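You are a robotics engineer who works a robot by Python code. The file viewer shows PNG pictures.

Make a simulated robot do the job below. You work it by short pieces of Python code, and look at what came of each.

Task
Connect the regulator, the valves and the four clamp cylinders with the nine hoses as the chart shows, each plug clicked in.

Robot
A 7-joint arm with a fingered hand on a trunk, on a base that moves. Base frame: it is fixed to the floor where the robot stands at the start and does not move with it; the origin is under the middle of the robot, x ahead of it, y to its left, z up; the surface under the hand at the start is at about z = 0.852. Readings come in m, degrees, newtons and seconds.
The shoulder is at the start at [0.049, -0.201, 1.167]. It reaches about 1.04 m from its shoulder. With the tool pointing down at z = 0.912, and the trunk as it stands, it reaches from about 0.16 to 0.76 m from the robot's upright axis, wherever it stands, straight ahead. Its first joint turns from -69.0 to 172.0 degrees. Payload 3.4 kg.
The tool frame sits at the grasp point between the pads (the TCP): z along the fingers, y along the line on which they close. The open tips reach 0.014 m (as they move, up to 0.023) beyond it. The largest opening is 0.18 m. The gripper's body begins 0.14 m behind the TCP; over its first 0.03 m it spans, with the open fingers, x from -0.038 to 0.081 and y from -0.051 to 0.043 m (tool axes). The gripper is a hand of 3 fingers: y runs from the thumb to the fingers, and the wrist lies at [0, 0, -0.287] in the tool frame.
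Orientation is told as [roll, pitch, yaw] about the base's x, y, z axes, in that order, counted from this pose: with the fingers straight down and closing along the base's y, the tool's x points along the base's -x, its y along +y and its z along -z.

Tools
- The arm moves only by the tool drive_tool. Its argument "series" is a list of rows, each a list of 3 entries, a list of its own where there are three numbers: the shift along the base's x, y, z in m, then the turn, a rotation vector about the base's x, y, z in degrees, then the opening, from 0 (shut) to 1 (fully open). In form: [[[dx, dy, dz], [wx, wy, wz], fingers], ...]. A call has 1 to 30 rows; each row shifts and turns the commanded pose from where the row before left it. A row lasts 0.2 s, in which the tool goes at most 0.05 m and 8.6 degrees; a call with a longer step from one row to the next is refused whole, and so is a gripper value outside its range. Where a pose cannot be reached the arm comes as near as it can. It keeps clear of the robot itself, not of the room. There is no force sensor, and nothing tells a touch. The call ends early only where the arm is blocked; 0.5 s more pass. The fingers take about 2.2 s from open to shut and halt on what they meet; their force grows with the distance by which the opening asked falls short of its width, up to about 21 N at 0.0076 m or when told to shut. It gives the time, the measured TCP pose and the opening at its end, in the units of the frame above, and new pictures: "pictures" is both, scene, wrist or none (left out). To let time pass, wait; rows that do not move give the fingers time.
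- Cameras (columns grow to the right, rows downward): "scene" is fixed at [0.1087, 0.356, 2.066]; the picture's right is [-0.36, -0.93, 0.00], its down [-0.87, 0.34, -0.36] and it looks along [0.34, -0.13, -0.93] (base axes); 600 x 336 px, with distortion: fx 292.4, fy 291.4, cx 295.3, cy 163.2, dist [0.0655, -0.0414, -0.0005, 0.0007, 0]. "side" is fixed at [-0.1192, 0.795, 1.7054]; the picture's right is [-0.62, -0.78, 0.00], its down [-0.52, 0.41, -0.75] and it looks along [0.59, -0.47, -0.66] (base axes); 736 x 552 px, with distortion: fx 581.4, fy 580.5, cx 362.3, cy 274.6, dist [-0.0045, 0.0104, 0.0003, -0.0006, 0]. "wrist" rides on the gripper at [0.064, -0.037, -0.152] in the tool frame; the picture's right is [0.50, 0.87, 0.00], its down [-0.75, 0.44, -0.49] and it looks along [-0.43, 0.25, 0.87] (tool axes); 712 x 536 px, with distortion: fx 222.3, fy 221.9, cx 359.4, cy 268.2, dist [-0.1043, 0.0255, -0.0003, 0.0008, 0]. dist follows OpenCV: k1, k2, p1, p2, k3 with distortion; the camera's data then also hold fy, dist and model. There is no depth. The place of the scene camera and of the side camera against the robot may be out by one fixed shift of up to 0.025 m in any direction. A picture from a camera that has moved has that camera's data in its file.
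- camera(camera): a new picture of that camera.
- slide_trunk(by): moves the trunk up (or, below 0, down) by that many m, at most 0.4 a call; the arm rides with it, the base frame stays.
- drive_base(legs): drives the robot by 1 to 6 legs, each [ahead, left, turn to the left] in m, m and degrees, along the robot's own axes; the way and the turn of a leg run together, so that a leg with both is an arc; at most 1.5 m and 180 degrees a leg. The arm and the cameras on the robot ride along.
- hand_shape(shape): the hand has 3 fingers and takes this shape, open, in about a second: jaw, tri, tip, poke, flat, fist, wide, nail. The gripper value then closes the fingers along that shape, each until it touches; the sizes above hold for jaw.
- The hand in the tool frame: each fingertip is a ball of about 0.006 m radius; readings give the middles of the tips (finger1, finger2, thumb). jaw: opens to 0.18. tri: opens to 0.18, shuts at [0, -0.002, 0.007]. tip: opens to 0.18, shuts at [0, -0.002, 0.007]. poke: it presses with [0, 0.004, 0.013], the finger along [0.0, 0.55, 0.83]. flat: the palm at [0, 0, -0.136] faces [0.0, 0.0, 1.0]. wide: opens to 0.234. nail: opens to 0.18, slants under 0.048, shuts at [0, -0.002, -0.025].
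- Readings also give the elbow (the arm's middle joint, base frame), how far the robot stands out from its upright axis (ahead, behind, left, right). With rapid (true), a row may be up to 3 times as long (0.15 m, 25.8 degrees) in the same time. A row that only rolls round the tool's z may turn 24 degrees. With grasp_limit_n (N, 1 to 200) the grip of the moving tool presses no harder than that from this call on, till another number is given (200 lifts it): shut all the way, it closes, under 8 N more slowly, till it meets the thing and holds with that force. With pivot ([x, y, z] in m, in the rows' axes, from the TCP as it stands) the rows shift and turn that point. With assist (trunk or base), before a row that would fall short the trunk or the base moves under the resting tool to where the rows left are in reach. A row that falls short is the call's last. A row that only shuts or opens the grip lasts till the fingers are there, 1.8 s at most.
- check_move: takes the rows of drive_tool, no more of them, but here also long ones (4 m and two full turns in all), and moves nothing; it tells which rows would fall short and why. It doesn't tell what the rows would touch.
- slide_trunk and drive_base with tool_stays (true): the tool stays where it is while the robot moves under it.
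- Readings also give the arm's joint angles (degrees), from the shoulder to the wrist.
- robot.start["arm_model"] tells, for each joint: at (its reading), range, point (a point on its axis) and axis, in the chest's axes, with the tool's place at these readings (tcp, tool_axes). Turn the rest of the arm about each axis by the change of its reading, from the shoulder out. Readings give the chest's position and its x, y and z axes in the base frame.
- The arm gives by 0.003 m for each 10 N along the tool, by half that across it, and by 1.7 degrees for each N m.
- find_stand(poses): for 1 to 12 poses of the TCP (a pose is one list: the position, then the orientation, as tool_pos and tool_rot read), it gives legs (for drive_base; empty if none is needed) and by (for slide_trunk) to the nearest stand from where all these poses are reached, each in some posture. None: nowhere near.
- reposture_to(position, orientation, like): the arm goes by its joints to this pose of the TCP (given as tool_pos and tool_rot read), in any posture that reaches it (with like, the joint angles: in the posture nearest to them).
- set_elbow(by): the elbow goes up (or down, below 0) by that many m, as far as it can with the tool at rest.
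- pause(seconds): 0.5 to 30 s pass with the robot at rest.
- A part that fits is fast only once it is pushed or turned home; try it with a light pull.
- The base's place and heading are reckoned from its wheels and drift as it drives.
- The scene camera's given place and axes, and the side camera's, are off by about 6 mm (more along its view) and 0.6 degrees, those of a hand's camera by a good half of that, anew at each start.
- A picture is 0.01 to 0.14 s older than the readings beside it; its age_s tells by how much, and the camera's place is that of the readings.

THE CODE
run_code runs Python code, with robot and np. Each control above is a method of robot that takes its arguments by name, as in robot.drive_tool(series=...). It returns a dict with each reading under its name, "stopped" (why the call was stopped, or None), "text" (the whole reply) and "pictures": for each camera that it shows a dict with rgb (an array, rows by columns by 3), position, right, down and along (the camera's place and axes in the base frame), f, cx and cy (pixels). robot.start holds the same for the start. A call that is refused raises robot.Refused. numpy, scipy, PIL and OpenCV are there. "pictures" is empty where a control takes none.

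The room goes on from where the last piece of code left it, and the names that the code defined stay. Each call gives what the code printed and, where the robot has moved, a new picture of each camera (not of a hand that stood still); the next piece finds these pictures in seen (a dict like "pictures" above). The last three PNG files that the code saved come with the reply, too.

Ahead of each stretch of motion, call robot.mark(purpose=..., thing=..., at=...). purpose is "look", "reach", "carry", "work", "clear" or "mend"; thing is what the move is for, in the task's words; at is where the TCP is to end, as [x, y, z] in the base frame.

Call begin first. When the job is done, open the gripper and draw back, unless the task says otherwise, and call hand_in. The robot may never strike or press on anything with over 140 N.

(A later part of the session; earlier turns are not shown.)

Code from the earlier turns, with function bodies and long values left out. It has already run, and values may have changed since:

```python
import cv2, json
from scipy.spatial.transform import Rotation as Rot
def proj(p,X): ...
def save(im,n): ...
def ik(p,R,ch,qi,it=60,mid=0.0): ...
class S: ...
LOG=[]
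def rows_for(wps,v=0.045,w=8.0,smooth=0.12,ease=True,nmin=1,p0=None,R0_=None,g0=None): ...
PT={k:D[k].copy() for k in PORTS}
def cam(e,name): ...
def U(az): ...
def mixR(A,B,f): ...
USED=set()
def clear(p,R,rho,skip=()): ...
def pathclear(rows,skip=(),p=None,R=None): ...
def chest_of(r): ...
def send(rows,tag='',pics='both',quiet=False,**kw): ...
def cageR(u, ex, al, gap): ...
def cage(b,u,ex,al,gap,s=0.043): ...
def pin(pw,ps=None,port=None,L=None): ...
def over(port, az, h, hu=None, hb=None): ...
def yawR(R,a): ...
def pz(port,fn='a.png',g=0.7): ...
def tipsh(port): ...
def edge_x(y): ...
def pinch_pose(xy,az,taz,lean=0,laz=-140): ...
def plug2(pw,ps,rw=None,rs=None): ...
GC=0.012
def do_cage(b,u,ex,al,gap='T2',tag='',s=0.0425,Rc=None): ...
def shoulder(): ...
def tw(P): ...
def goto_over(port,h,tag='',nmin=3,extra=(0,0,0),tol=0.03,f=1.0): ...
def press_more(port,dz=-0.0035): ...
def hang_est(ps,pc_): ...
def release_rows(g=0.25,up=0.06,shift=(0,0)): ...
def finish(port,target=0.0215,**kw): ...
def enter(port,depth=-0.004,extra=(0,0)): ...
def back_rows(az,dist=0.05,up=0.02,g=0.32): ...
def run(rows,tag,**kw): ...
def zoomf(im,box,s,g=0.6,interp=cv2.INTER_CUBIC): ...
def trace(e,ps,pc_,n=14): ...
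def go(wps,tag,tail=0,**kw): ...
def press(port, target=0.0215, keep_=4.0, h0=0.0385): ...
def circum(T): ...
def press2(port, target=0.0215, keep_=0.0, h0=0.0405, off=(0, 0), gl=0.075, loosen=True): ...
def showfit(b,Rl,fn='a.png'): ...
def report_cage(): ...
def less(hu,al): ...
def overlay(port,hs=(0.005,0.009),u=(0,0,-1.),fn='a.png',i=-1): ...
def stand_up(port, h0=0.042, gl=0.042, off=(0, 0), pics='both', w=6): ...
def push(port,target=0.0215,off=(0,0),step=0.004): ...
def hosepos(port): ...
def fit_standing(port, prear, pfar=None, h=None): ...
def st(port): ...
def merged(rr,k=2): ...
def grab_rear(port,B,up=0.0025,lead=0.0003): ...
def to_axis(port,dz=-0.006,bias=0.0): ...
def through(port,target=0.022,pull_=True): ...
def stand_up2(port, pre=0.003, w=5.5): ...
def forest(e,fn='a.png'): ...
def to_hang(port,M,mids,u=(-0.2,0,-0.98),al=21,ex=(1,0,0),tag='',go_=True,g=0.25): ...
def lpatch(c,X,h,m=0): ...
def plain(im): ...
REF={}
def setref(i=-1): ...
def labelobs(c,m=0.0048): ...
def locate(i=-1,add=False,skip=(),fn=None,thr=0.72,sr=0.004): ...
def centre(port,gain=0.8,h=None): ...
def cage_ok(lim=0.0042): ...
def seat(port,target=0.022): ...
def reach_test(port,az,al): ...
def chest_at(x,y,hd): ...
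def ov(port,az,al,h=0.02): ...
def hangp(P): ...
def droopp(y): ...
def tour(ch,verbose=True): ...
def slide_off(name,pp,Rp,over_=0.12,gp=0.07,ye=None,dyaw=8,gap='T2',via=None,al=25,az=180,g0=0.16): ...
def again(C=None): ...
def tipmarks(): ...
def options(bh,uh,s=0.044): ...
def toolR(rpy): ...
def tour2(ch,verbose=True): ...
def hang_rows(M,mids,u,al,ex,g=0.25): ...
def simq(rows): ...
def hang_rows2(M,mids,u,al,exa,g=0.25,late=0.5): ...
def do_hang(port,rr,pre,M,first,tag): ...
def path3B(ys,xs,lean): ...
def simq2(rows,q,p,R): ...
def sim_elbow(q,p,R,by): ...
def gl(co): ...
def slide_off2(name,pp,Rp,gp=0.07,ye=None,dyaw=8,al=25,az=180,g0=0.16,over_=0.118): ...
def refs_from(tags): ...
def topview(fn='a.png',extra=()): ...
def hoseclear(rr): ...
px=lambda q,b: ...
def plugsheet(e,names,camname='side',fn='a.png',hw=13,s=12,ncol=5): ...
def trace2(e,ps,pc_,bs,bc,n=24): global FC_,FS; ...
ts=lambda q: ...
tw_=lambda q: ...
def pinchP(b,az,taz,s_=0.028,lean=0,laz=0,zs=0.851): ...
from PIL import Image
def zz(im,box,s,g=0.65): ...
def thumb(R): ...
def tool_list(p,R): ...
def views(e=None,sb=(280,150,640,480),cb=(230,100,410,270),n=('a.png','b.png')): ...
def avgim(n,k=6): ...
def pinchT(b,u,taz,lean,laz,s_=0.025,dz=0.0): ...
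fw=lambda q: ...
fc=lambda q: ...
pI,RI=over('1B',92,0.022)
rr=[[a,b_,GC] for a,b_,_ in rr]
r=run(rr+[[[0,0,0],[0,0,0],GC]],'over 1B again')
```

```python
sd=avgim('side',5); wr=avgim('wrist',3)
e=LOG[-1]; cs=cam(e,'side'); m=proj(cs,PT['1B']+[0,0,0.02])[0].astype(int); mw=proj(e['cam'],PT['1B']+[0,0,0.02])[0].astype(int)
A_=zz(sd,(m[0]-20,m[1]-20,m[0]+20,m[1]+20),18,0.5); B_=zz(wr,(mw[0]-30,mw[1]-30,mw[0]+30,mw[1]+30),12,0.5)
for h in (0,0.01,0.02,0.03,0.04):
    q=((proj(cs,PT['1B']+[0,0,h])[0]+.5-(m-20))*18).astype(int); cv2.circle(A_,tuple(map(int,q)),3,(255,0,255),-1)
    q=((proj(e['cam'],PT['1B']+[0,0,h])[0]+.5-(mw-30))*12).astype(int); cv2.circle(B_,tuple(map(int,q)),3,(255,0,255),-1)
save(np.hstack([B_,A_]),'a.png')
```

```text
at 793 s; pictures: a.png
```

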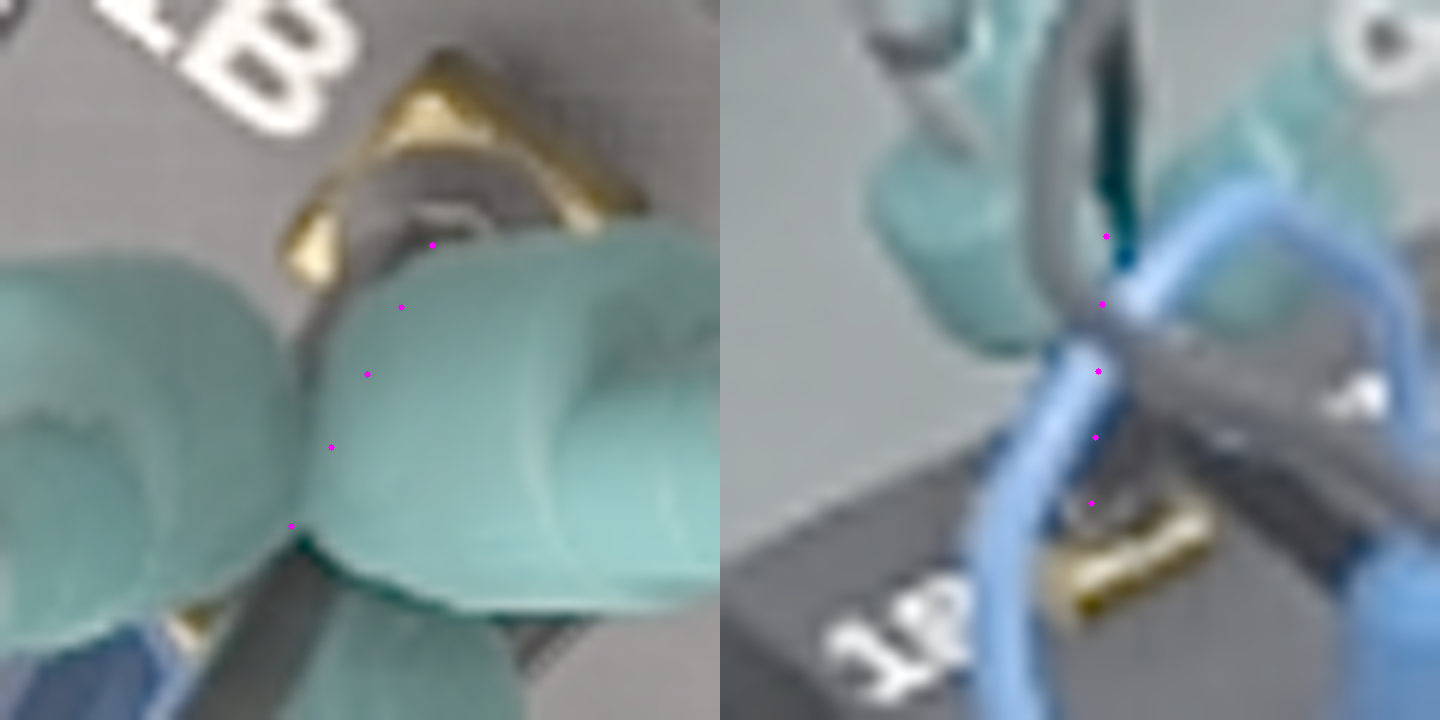

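```python
seat('1B')
```

```text
located with SUP INL LO 1Bl res 0.31 tcp-S.p [-0.6  0.3  2. ] rot [0.1  0.19 0.03]
  hose [-1.6  1.5 39.8] tips [ 0.1  1.2 40.2] give 2.0 [[5.9, 0.0, 6.3], [-5.9, 5.9, 8.1], [0.3, -7.7, 7.9]] circ [-1.7 -0.4] 7.6
  located with SUP INL LO 1Bl res 0.24 tcp-S.p [-0.2  0.8  3.6] rot [0.05 0.12 0.03]
  hose [ 0.5  0.6 33.4] tips [ 2.1  0.2 33.8] give 3.6 [[5.9, 0.0, 6.3], [-5.8, 5.6, 7.8], [0.3, -7.7, 7.9]] circ [-1.5 -0.5] 7.4
  located with SUP INL LO 1Bl res 0.22 tcp-S.p [-0.3  0.9 10.5] rot [ 0.13 -0.02 -0.04]
  hose [ 0.2 -0.2 32.6] tips [ 1.6 -0.1 32.5] give 10.5 [[6.3, 1.7, 5.7], [-6.0, 6.5, 7.1], [0.3, -7.7, 7.9]] circ [-1.4  0. ] 7.9
  located with SUP INL LO 1Bl res 0.25 tcp-S.p [ 0.6  0.  -2.9] rot [-0.02  0.21  0.09]
  pulled: tips [ 2.5 -1.  35.1] give -2.9 mm
[[6.2, 0.9, 6.6], [-5.4, 4.6, 8.6], [-0.7, -8.5, 7.7]]
at 797 s; pictures: scene, wrist, side, b.png, a.png
```

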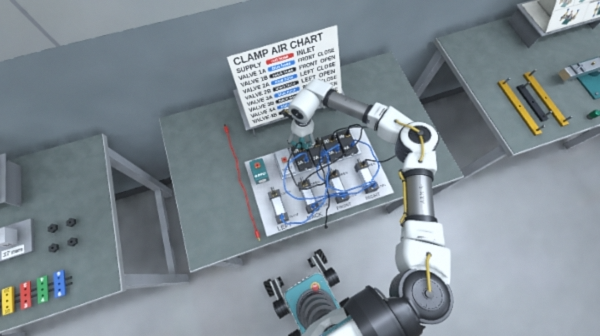

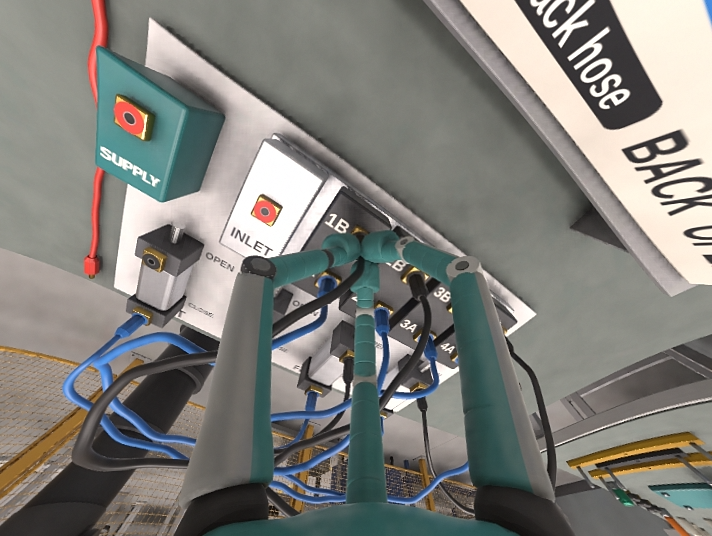

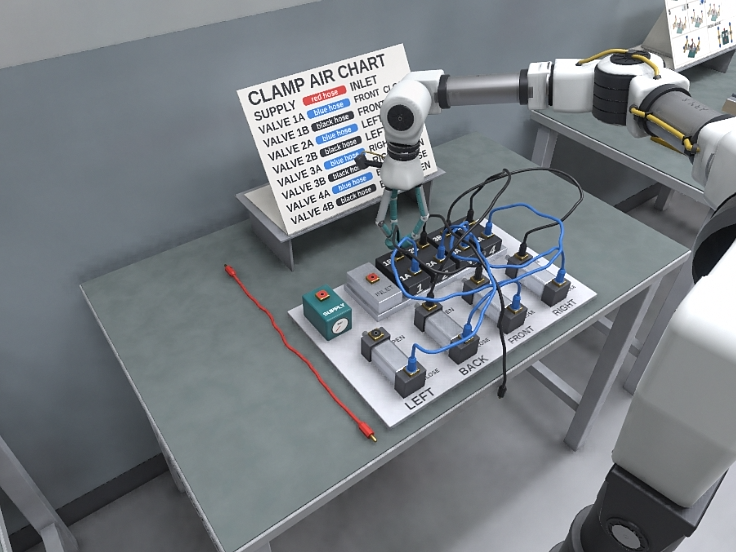

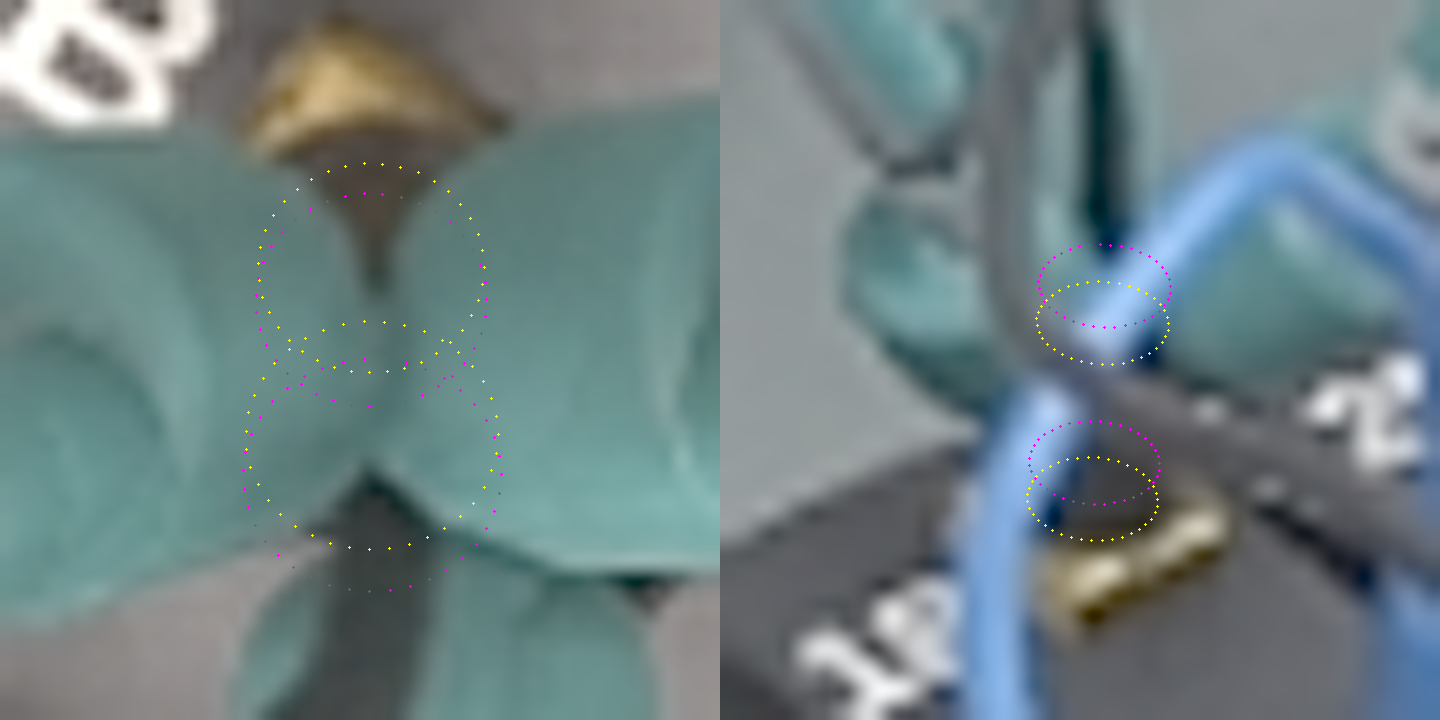

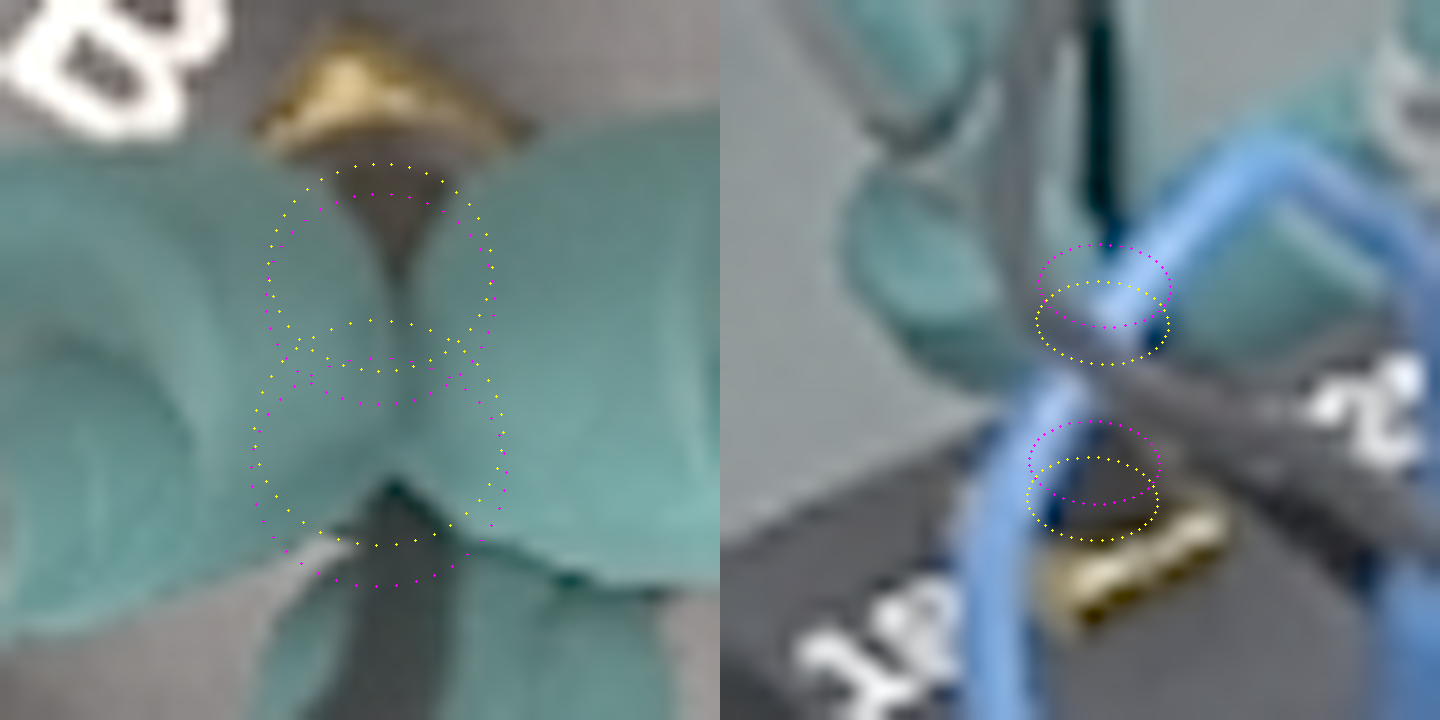

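```python
USED.add('1B')
sd=avgim('side',5); sc=avgim('scene',5)
bs=(470,330,540,410); bc=(305,185,350,235)
save(np.hstack([zz(sd,bs,10,0.7)[:800],zz(sc,bc,16,0.7)[:800]]),'a.png')
views(n=('b.png','c.png'))
```

```text
at 797 s; pictures: a.png, b.png, c.png
```

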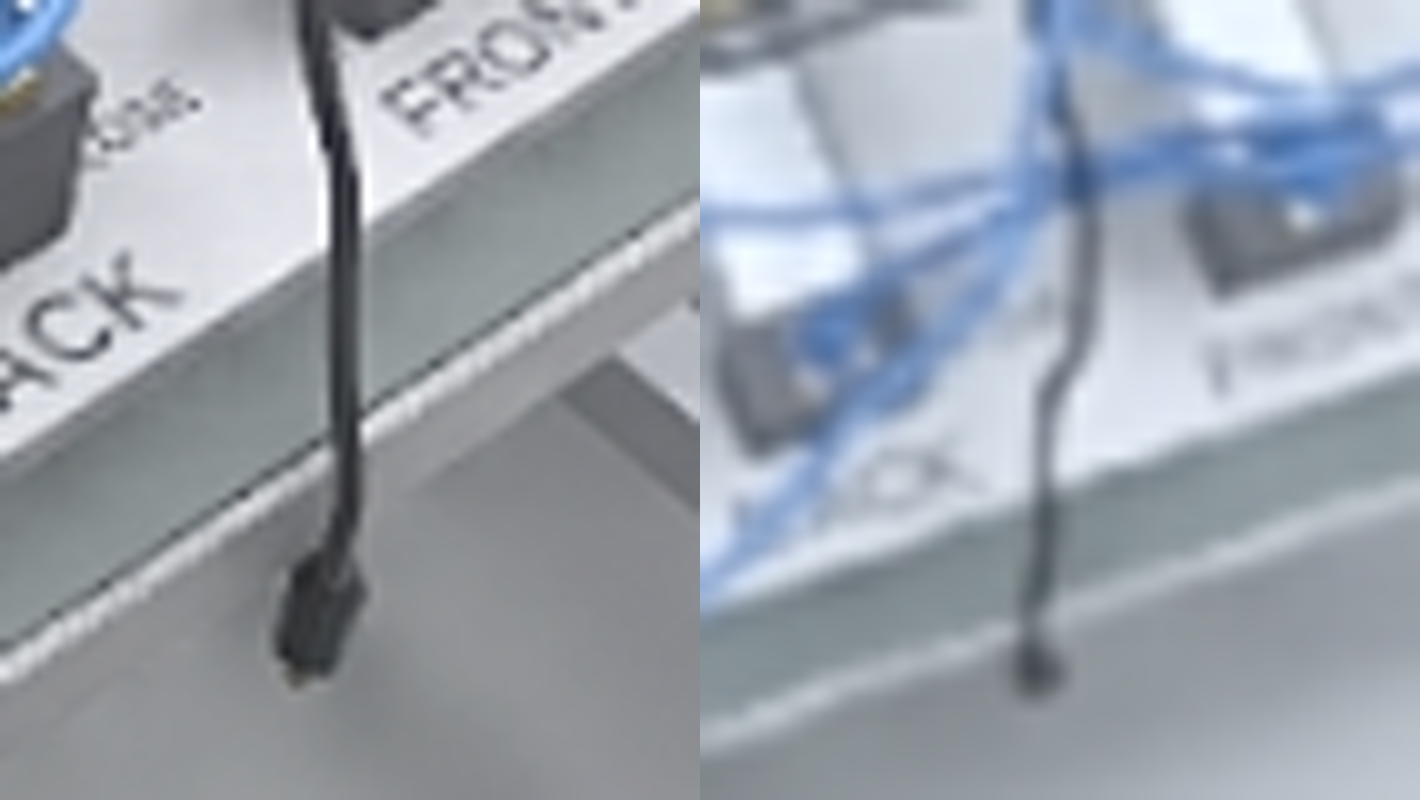

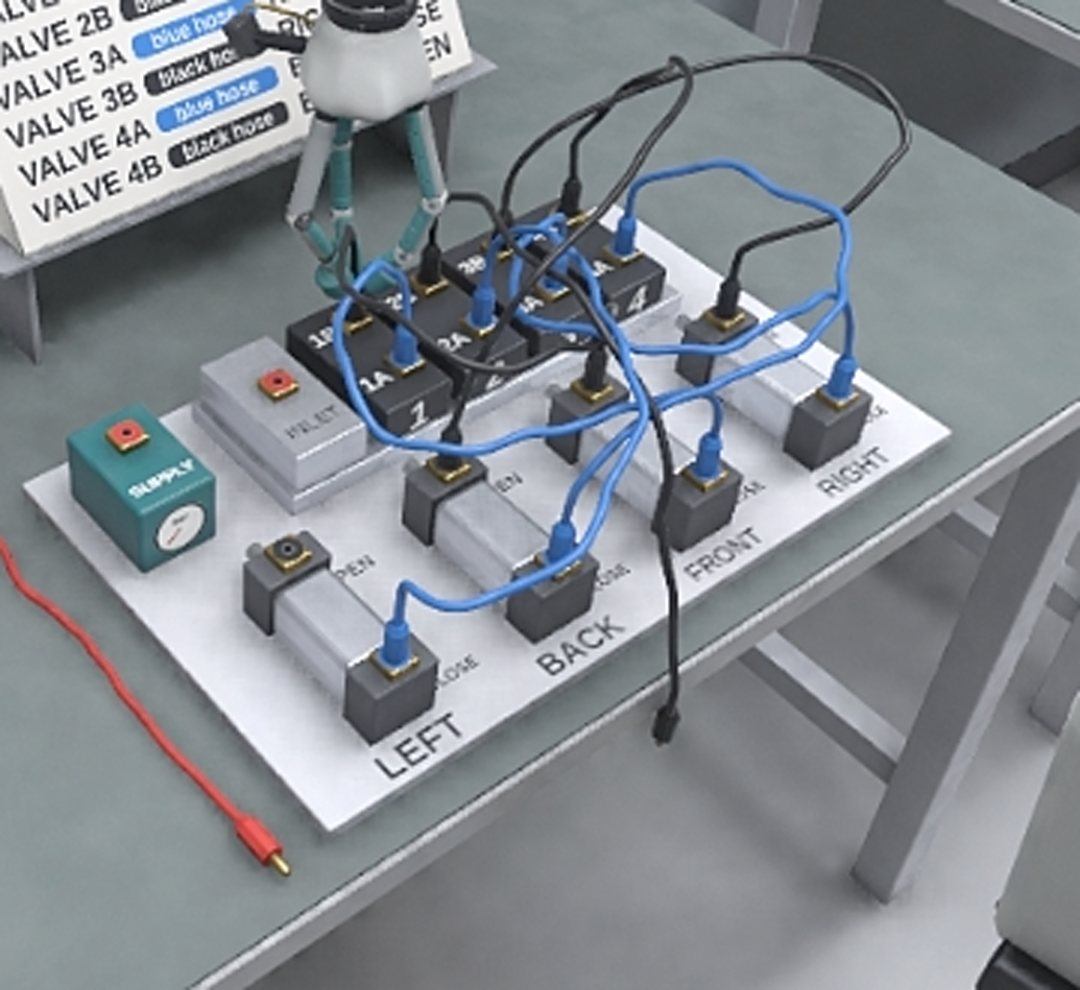

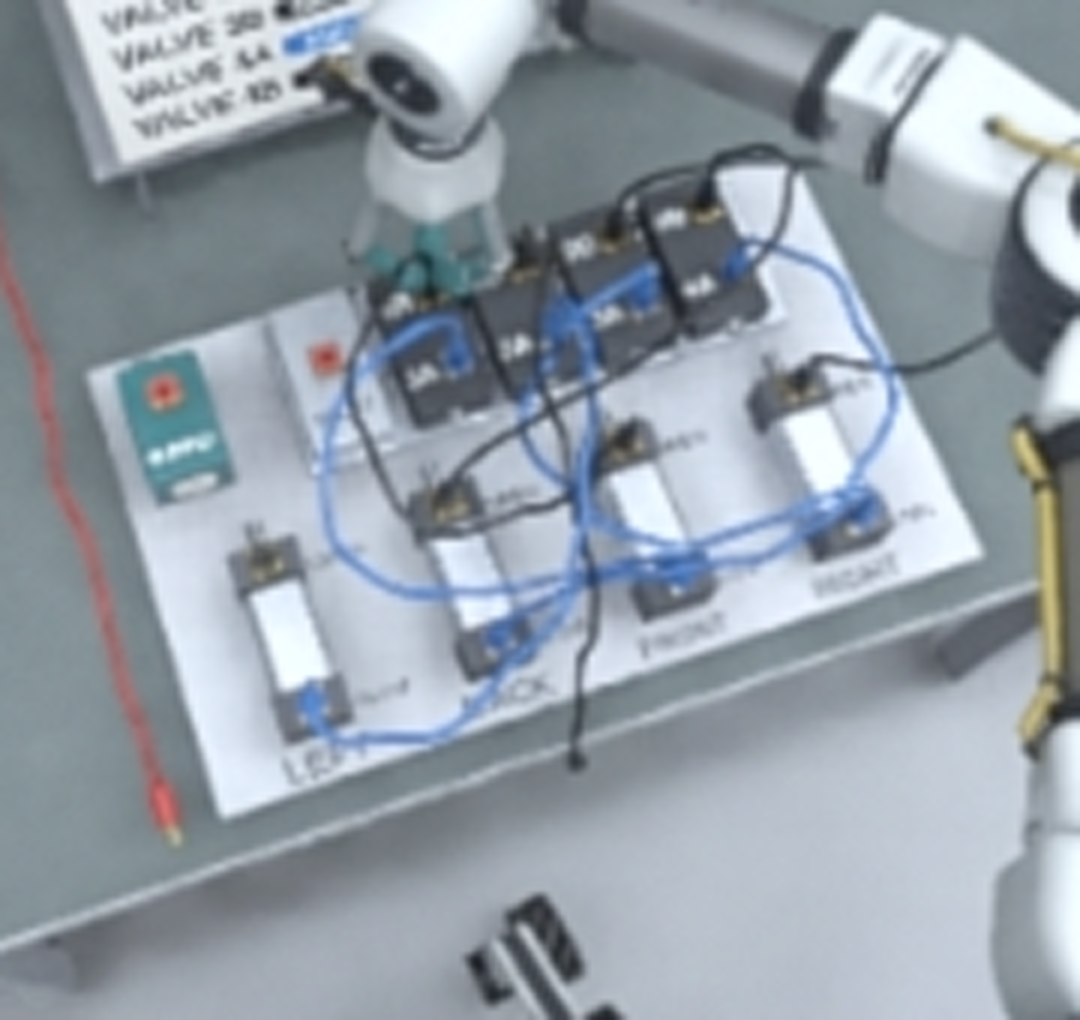

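```python
e=LOG[-1]
XK=trace2(e,[(300,675),(320,620),(335,560),(346,510),(345,400),(344,280),(343,180),(325,100),(310,20)],[(332,690),(338,670),(340,640),(343,560),(345,480),(346,420),(362,375),(380,340)],(470,330,10),(305,185,16),n=12)
print(XK.round(3)); print(hang_est((501.5,391.5),(325.6,226.4)))
# what the tips did at small openings
seen_=set()
for i,l in enumerate(LOG):
    T=np.array(l['r'].get('fingertips',[])); 
    if T.shape==(3,3) and ('loos' in l['tag'] or 'upright' in l['tag'] or 'slid' in l['tag']):
        cc_,rr_=circum(T); print(i,l['tag'],round(rr_*1e3,1),l['r']['gripper_width'],end=' | ')
print()
```

```text
length 0.203
[[0.248 0.174 0.782]
 [0.249 0.173 0.8  ]
 [0.247 0.175 0.819]
 [0.247 0.177 0.837]
 [0.251 0.177 0.855]
 [0.257 0.176 0.872]
 [0.26  0.176 0.89 ]
 [0.265 0.175 0.908]
 [0.277 0.171 0.922]
 [0.288 0.165 0.926]
 [0.296 0.155 0.913]
 [0.304 0.145 0.9  ]]
  hanging plug middle [0.2486 0.1727 0.7957] [[0.0, 0.0], [-0.0, -0.0]]
[0.2486 0.1727 0.7957]
104 loosen FC 15.7 0.0182 | 105 upright FC 13.4 0.0134 | 118 upright LC 7.6 0.0073 | 131 upright 2A 14.7 0.0169 | 147 upright 4A 7.7 0.0 | 159 upright BC 8.2 0.0019 | 178 upright LO 7.5 0.0002 | 191 upright 2B 8.7 0.007 | 208 upright RO 8.0 0.0008 | 223 upright 3B 8.0 0.0019 | 236 upright 4B 7.9 0.0013 | 248 upright BO 8.0 0.0017 | 273 upright 1B 7.6 0.0 | 
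at 797 s; pictures: none, as the robot has not moved
```

```python
uv_=np.array([0,0,-1.]); 
def ringpose(P,exa,al): 
    R_=cageR(uv_,U(exa),al,'T2'); return np.array(P)-R_@[0,0,0.007],R_
for exa,al in ((-10,24),(-20,24),(-5,20)):
    pr,Rr=ringpose([0.2535,0.177,0.863],exa,al); pre=pr-0.03*U(exa)+[0,0,0.014]
    ps_,_=ringpose([0.228,0.177,0.817],exa,al)
    rows,p1,w1=back_rows(0,0.04,up=0.02,g=0.3)
    Ra=S.R.copy(); th0=thumb(Ra); th1=thumb(Rr); da=(th1-th0)%360
    wps=[w1,(w1[0]+[0,0.015,0.10],Ra,0.3,0.03),([0.57,0.24,1.18],yawR(Ra,0.15*da),0.25,0.045),([0.42,0.33,1.22],yawR(Ra,0.45*da),0.2,0.045),([0.25,0.32,1.16],yawR(Ra,0.75*da),0.18,0.045),([0.185,0.24,1.02],mixR(yawR(Ra,0.95*da),Rr,0.4),0.16,0.045),(pre-0.015*U(exa)+[0,0.005,0.04],Rr,0.16,0.035),(pre,Rr,0.16,0.02)]
    rr=rows+rows_for(wps,p0=p1,g0=0.3,smooth=0.08); 
    ext=[[(pr-pre).tolist(),[0,0,0],0.16],[[-0.025,0,0],[0,0,0],0.04],[(ps_-pr+[0.025,0,0]).tolist(),[0,0,0],0.04]]
    pathclear(rr+ext[:1]); print(exa,al,da,len(rr),clear(ps_,Rr,0.01),simq(rr+ext)[0][-1].round(),robot.check_move(series=merged(rr)+ext)['text'][:400])
```

```text
least clearance 19.6 mm ('board', 24) row 38 of 39
-10 24 194.72257887554656 38 (np.float64(0.016980575091594466), 'table', 30) [  86.   24. -144.  138. -152.   81. -148.] would fall short: row 16, 17, 18, 19, 20, 21 (row 16: joint 4 at its end (1 is at the shoulder); short by 0.03 m and 7.0 degrees; another posture of the arm reaches the last pose; with assist the robot looks for a place from which the rows are in reach)
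fingertips at the last pose, as now bent (base frame): [[0.222, 0.175, 0.815], [0.231, 0.183, 0.816], [0.231, 0.168, 0.817]]
  least clearance 17.6 mm ('board', 24) row 37 of 38
-20 24 184.72257887554656 37 (np.float64(0.012737211437935278), 'table', 30) [  87.   20. -143.  136. -145.   81. -138.] would fall short: row 16, 17, 18, 19 (row 16: joint 4 at its end (1 is at the shoulder); short by 0.051 m and 10.0 degrees; another posture of the arm reaches the last pose; with assist the robot looks for a place from which the rows are in reach)
fingertips at the last pose, as now bent (base frame): [[0.222, 0.176, 0.814], [0.232, 0.182, 0.816], [0.229, 0.167, 0.817]]
  least clearance 19.0 mm ('table', 24) row 39 of 40
-5 20 200.39506274322008 39 (np.float64(0.017265960181655403), 'table', 30) [  89.   30. -143.  138. -151.   74. -159.] would fall short: row 17, 18, 19, 20 (row 17: joint 4 at its end (1 is at the shoulder); short by 0.061 m and 11.0 degrees; another posture of the arm reaches the last pose; with assist the robot looks for a place from which the rows are in reach)
fingertips at the last pose, as now bent (base frame): [[0.222, 0.175, 0.815], [0.231, 0.183, 0.816], [0.232, 0.168, 0.817]]
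at 797 s; pictures: scene, wrist, side
```

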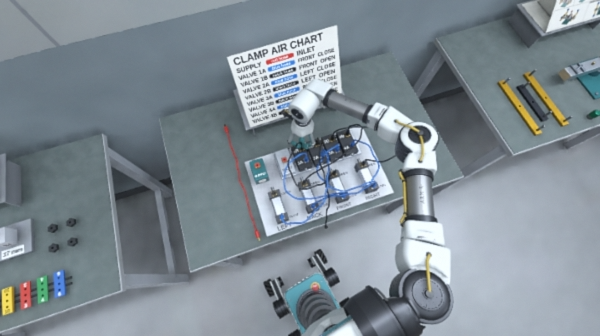

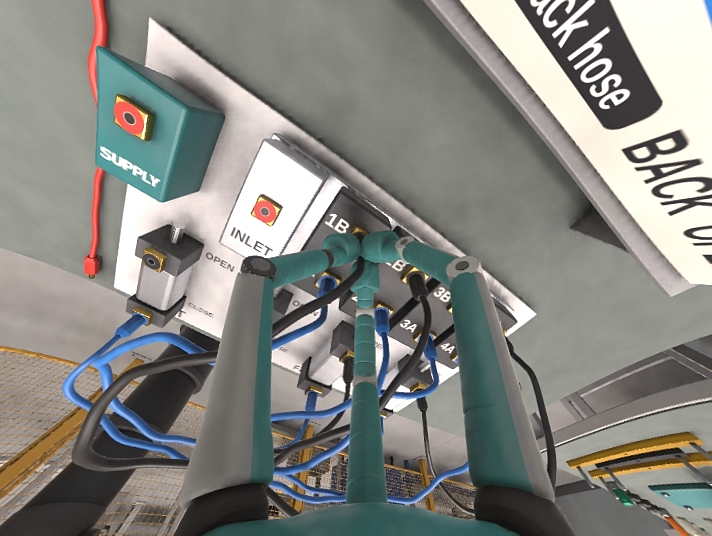

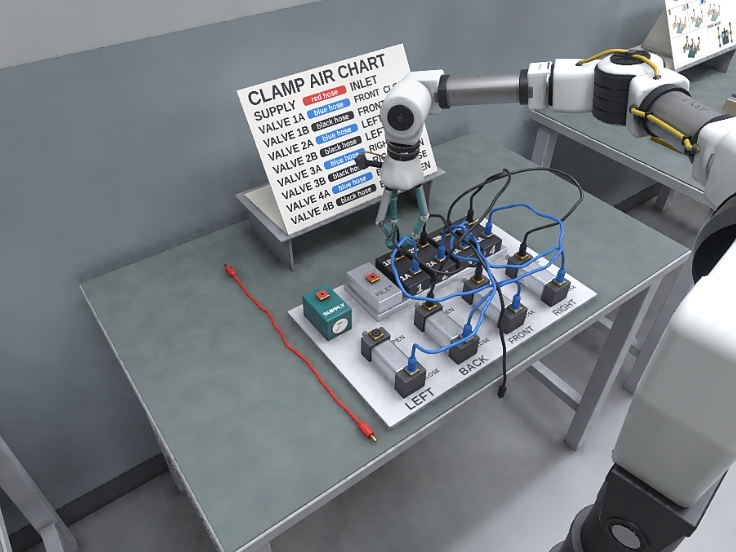

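```python
rows,p1,w1=back_rows(0,0.04,up=0.02,g=0.3); Ra=S.R.copy(); print(thumb(Ra))
wps=[w1,(w1[0]+[0.005,0.02,0.10],Ra,0.3,0.025),([0.585,0.25,1.19],yawR(Ra,25),0.25,0.04),([0.47,0.33,1.22],yawR(Ra,70),0.2,0.045)]
rr=rows+rows_for(wps,p0=p1,g0=0.3,smooth=0.08); pathclear(rr); print(len(rr),robot.check_move(series=rr)['text'][:60]); RR=rr
robot.mark(purpose='clear',thing='plug in valve 1B',at=[0.47,0.33,1.22])
r=send(RR[:8],'leaving 1B'); views(); Image.fromarray(LOG[-1]['pics']['wrist']['rgb']).resize((1424,1072),Image.LANCZOS).save('c.png')
```

```text
93.08688003135923
  least clearance 30.2 mm ('p1B', 24) row 0 of 19
19 every row is in reach
fingertips at the last pose, as now be
t 799.4 stop None pos [0.6302 0.1694 1.0503] err [ 0.5 -0.4 -2. ] rot [-0.1 -0.   0.3] w 0.0549 q [91, 37, -93, 59, -88, 88, -64] tips [[29.2, 16.7, 6.8], [-28.9, 17.4, 7.4], [0.0, -32.8, 6.8]]
at 799 s; pictures: scene, wrist, side, a.png, b.png, c.png
```

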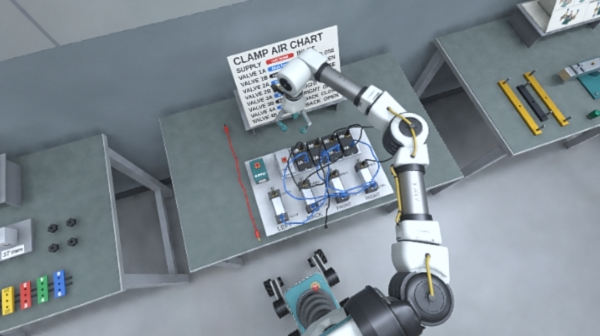

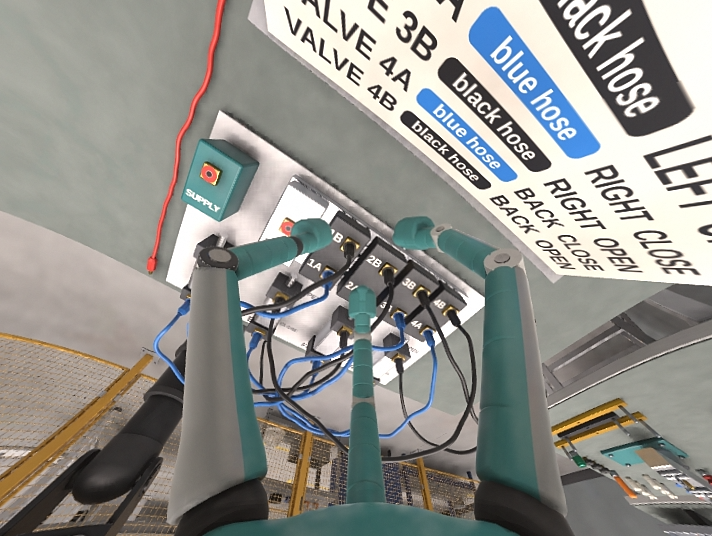

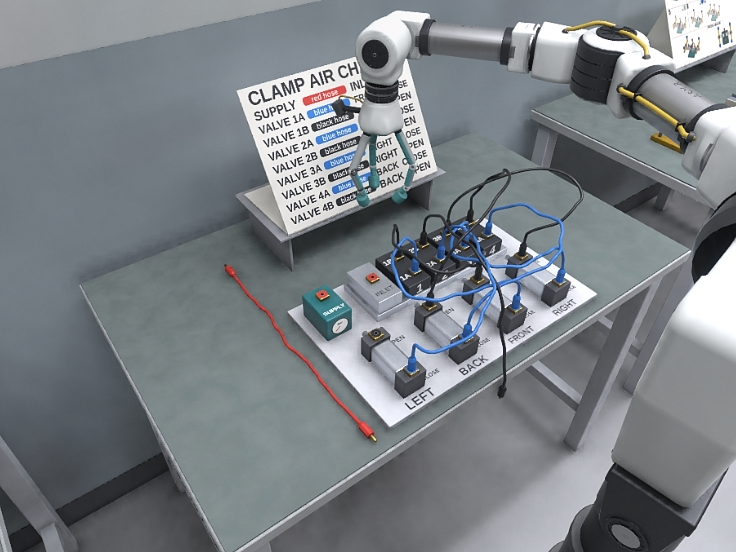

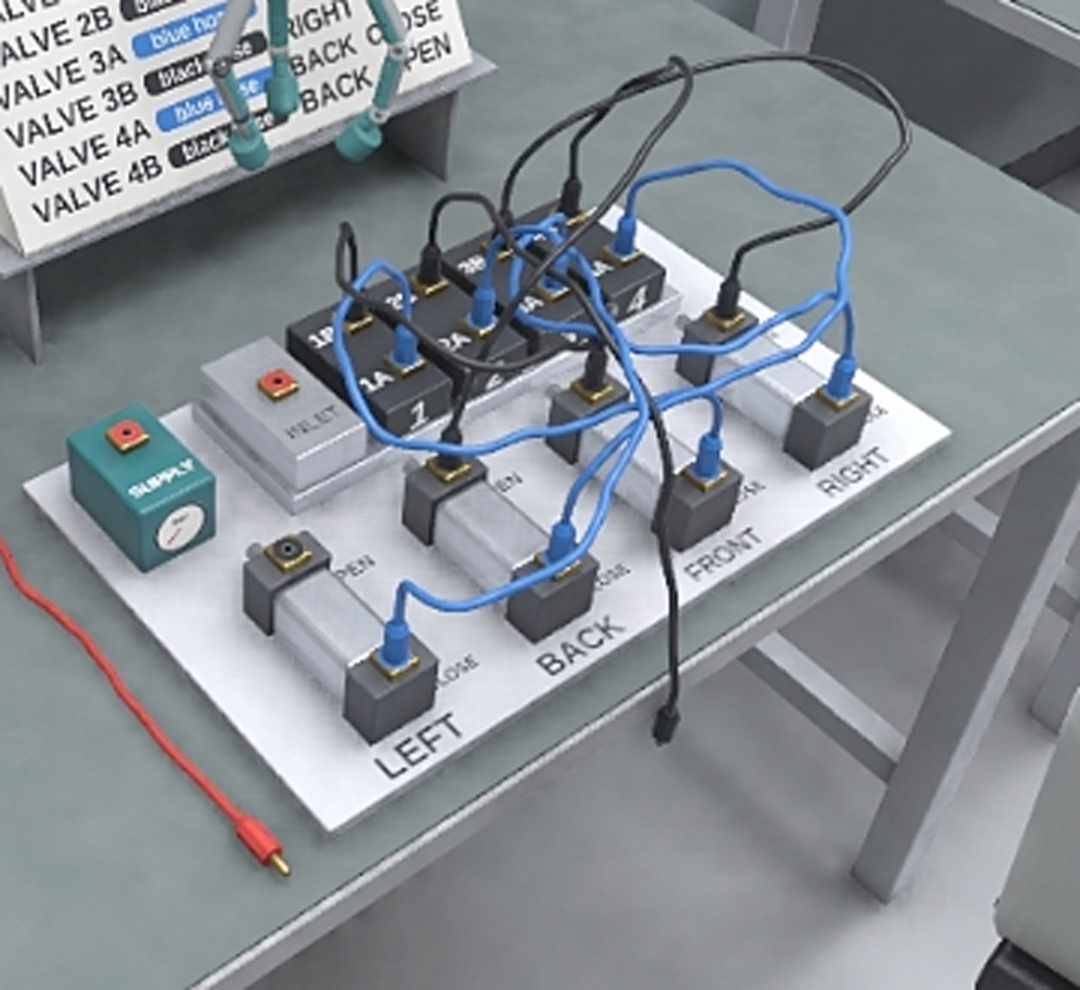

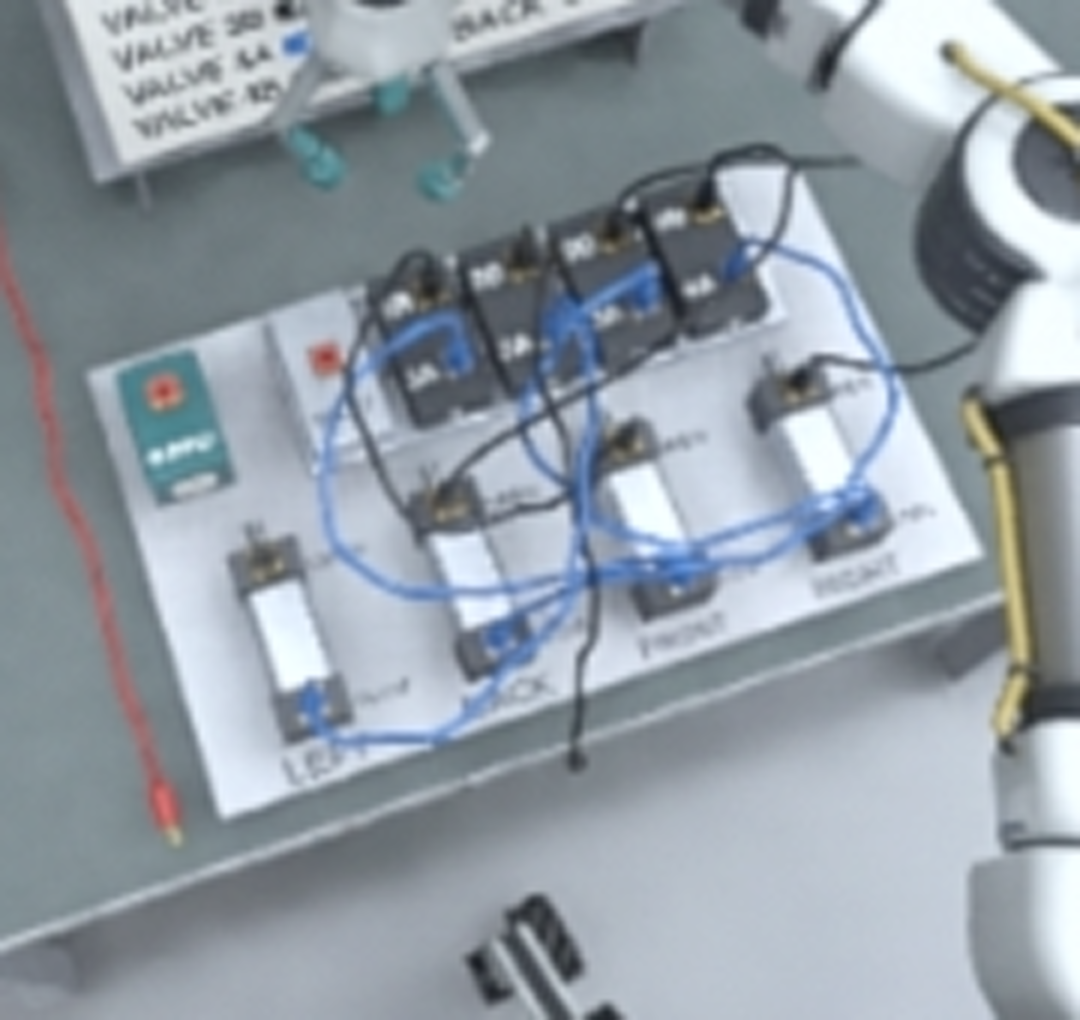

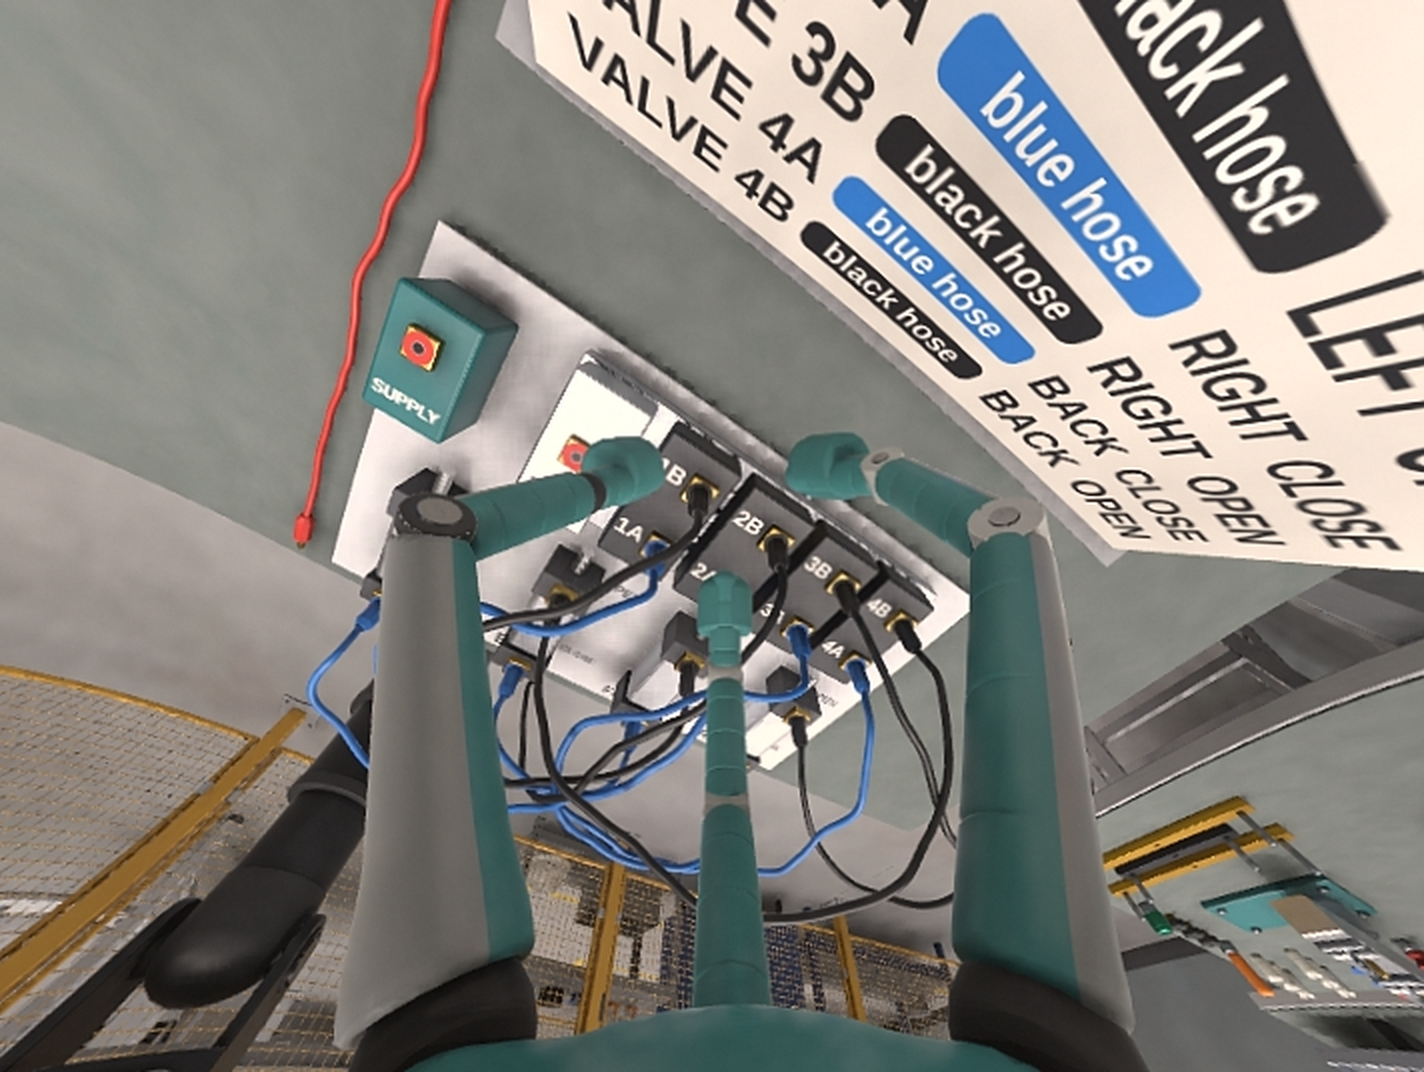

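```python
Ra=S.R.copy()
wps=[([0.615,0.24,1.12],yawR(Ra,20),0.25,0.035),([0.53,0.37,1.13],yawR(Ra,75),0.2,0.042)]
rr=rows_for(wps,smooth=0.1); pathclear(rr); print(len(rr),robot.check_move(series=rr)['text'][:60])
Q,E=simq(rr); qe=Q[-1]; ch0=chest_of(S.r); b0=S.r['robot x, y, heading']; print(b0)
for leg in ((-0.10,0.02),(-0.10,0.04),(-0.115,0.04)):
    hd=np.radians(b0[2]); d=np.array([leg[0]*np.cos(hd)-leg[1]*np.sin(hd),leg[0]*np.sin(hd)+leg[1]*np.cos(hd),0]); ch=chest_at(b0[0]+d[0],b0[1]+d[1],b0[2])
    pr,Rr=ringpose([0.2535,0.177,0.863],-10,24); pre=pr-0.03*U(-10)+[0,0,0.014]; ps_,_=ringpose([0.228,0.177,0.817],-10,24)
    Rb=yawR(Ra,75); da=(thumb(Rr)-thumb(Rb))%360
    w2=[([0.27,0.35,1.12],yawR(Rb,0.45*da),0.18,0.045),([0.185,0.26,1.02],mixR(yawR(Rb,0.9*da),Rr,0.4),0.16,0.045),(pre-0.015*U(-10)+[0,0.005,0.04],Rr,0.16,0.035),(pre,Rr,0.16,0.02),(pr,Rr),(ps_,Rr)]
    p_=np.array(wps[-1][0])+d; R_=Rb; q=qe.copy(); out=[]
    for dd,wv,g in rows_for(w2,p0=p_,R0_=Rb,g0=0.2):
        p_=p_+dd; R_=Rot.from_rotvec(np.radians(wv)).as_matrix()@R_; q,er=ik(p_,R_,ch,q,it=8,mid=0.05); out.append(np.r_[q,er*1e3])
    out=np.array(out); print(leg,'max q4 %.0f'%out[:,3].max(),'min q7 %.0f'%out[:,6].min(),'min q5 %.0f'%out[:,4].min(),'err',out[:,7].max().round(1),out[-1].round())
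    pL,RL=over('LO',200,0.02); print('   LO',ik(pL,RL,ch,np.array([90,10,-100,60,-90,90,-110.]),it=60,mid=0.05))
    for th in (255,270):
        pR,RRd=pinch_pose([0.2925,0.451],179,th); print('   red',th,np.round(ik(pR,RRd,ch,np.array([80,10,-100,70,-100,90,-150.]),it=60,mid=0.05)[0]))
    for azr in (180,165):
        pit=np.radians(50); u=np.cos(pit)*U(azr)-[0,0,np.sin(pit)]; pc,Rc=cage(np.array([0.18,0.45,0.765]),u,-U(azr),25,'T2'); q,er=ik(pc,Rc,ch,np.array([80,10,-100,70,-100,90,-150.]),it=60,mid=0.05); print('   droop',azr,round(thumb(Rc)),q.round(),round(er,4))
```

```text
  least clearance 102.2 mm ('chart', 8) row 0 of 11
11 every row is in reach
fingertips at the last pose, as now be
[-0.0659, 0.3242, 7.7]
(-0.1, 0.02) max q4 138 min q7 -172 min q5 -145 err 48.5 [  97.   30. -145.  128. -145.   64. -162.    0.]
   LO (array([  89.6937,   13.432 , -104.1062,   58.7047,  -91.5953,   93.0766, -148.224 ]), np.float64(3.969689963273823e-05))
   red 255 [  97.   10. -132.   79.  -81.   52. -172.]
   red 270 [ 108.   10. -142.   85.  -85.   45. -172.]
   droop 180 299 [ 102.   -7. -147.  103. -102.   24. -172.] 0.1135
   droop 165 284 [ 100.   -3. -147.  101.  -92.   24. -172.] 0.0881
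(-0.1, 0.04) max q4 139 min q7 -172 min q5 -147 err 16.6 [  97.   34. -146.  128. -147.   63. -164.    0.]
   LO (array([  89.9529,   15.9868, -104.2969,   60.5917,  -91.896 ,   92.7553, -148.8666]), np.float64(4.097009551059991e-05))
   red 255 [ 100.   10. -136.   82.  -80.   49. -172.]
   red 270 [ 109.   11. -143.   87.  -86.   44. -172.]
   droop 180 299 [ 102.   -5. -147.  105. -104.   25. -172.] 0.1127
   droop 165 284 [ 100.   -0. -147.  102.  -95.   25. -172.] 0.0876
(-0.115, 0.04) max q4 137 min q7 -172 min q5 -145 err 73.0 [  98.   34. -146.  126. -145.   60. -166.    0.]
   LO (array([  89.6519,   14.3173, -104.24  ,   56.1457,  -91.9057,   92.713 , -151.6262]), np.float64(7.62140988705878e-05))
   red 255 [  98.   13. -132.   79.  -83.   53. -172.]
   red 270 [ 108.   11. -141.   86.  -88.   44. -172.]
   droop 180 299 [ 102.   -4. -147.  104. -105.   25. -172.] 0.1192
   droop 165 284 [ 100.   -0. -147.  101.  -95.   25. -172.] 0.094
at 799 s; pictures: scene, wrist, side
```

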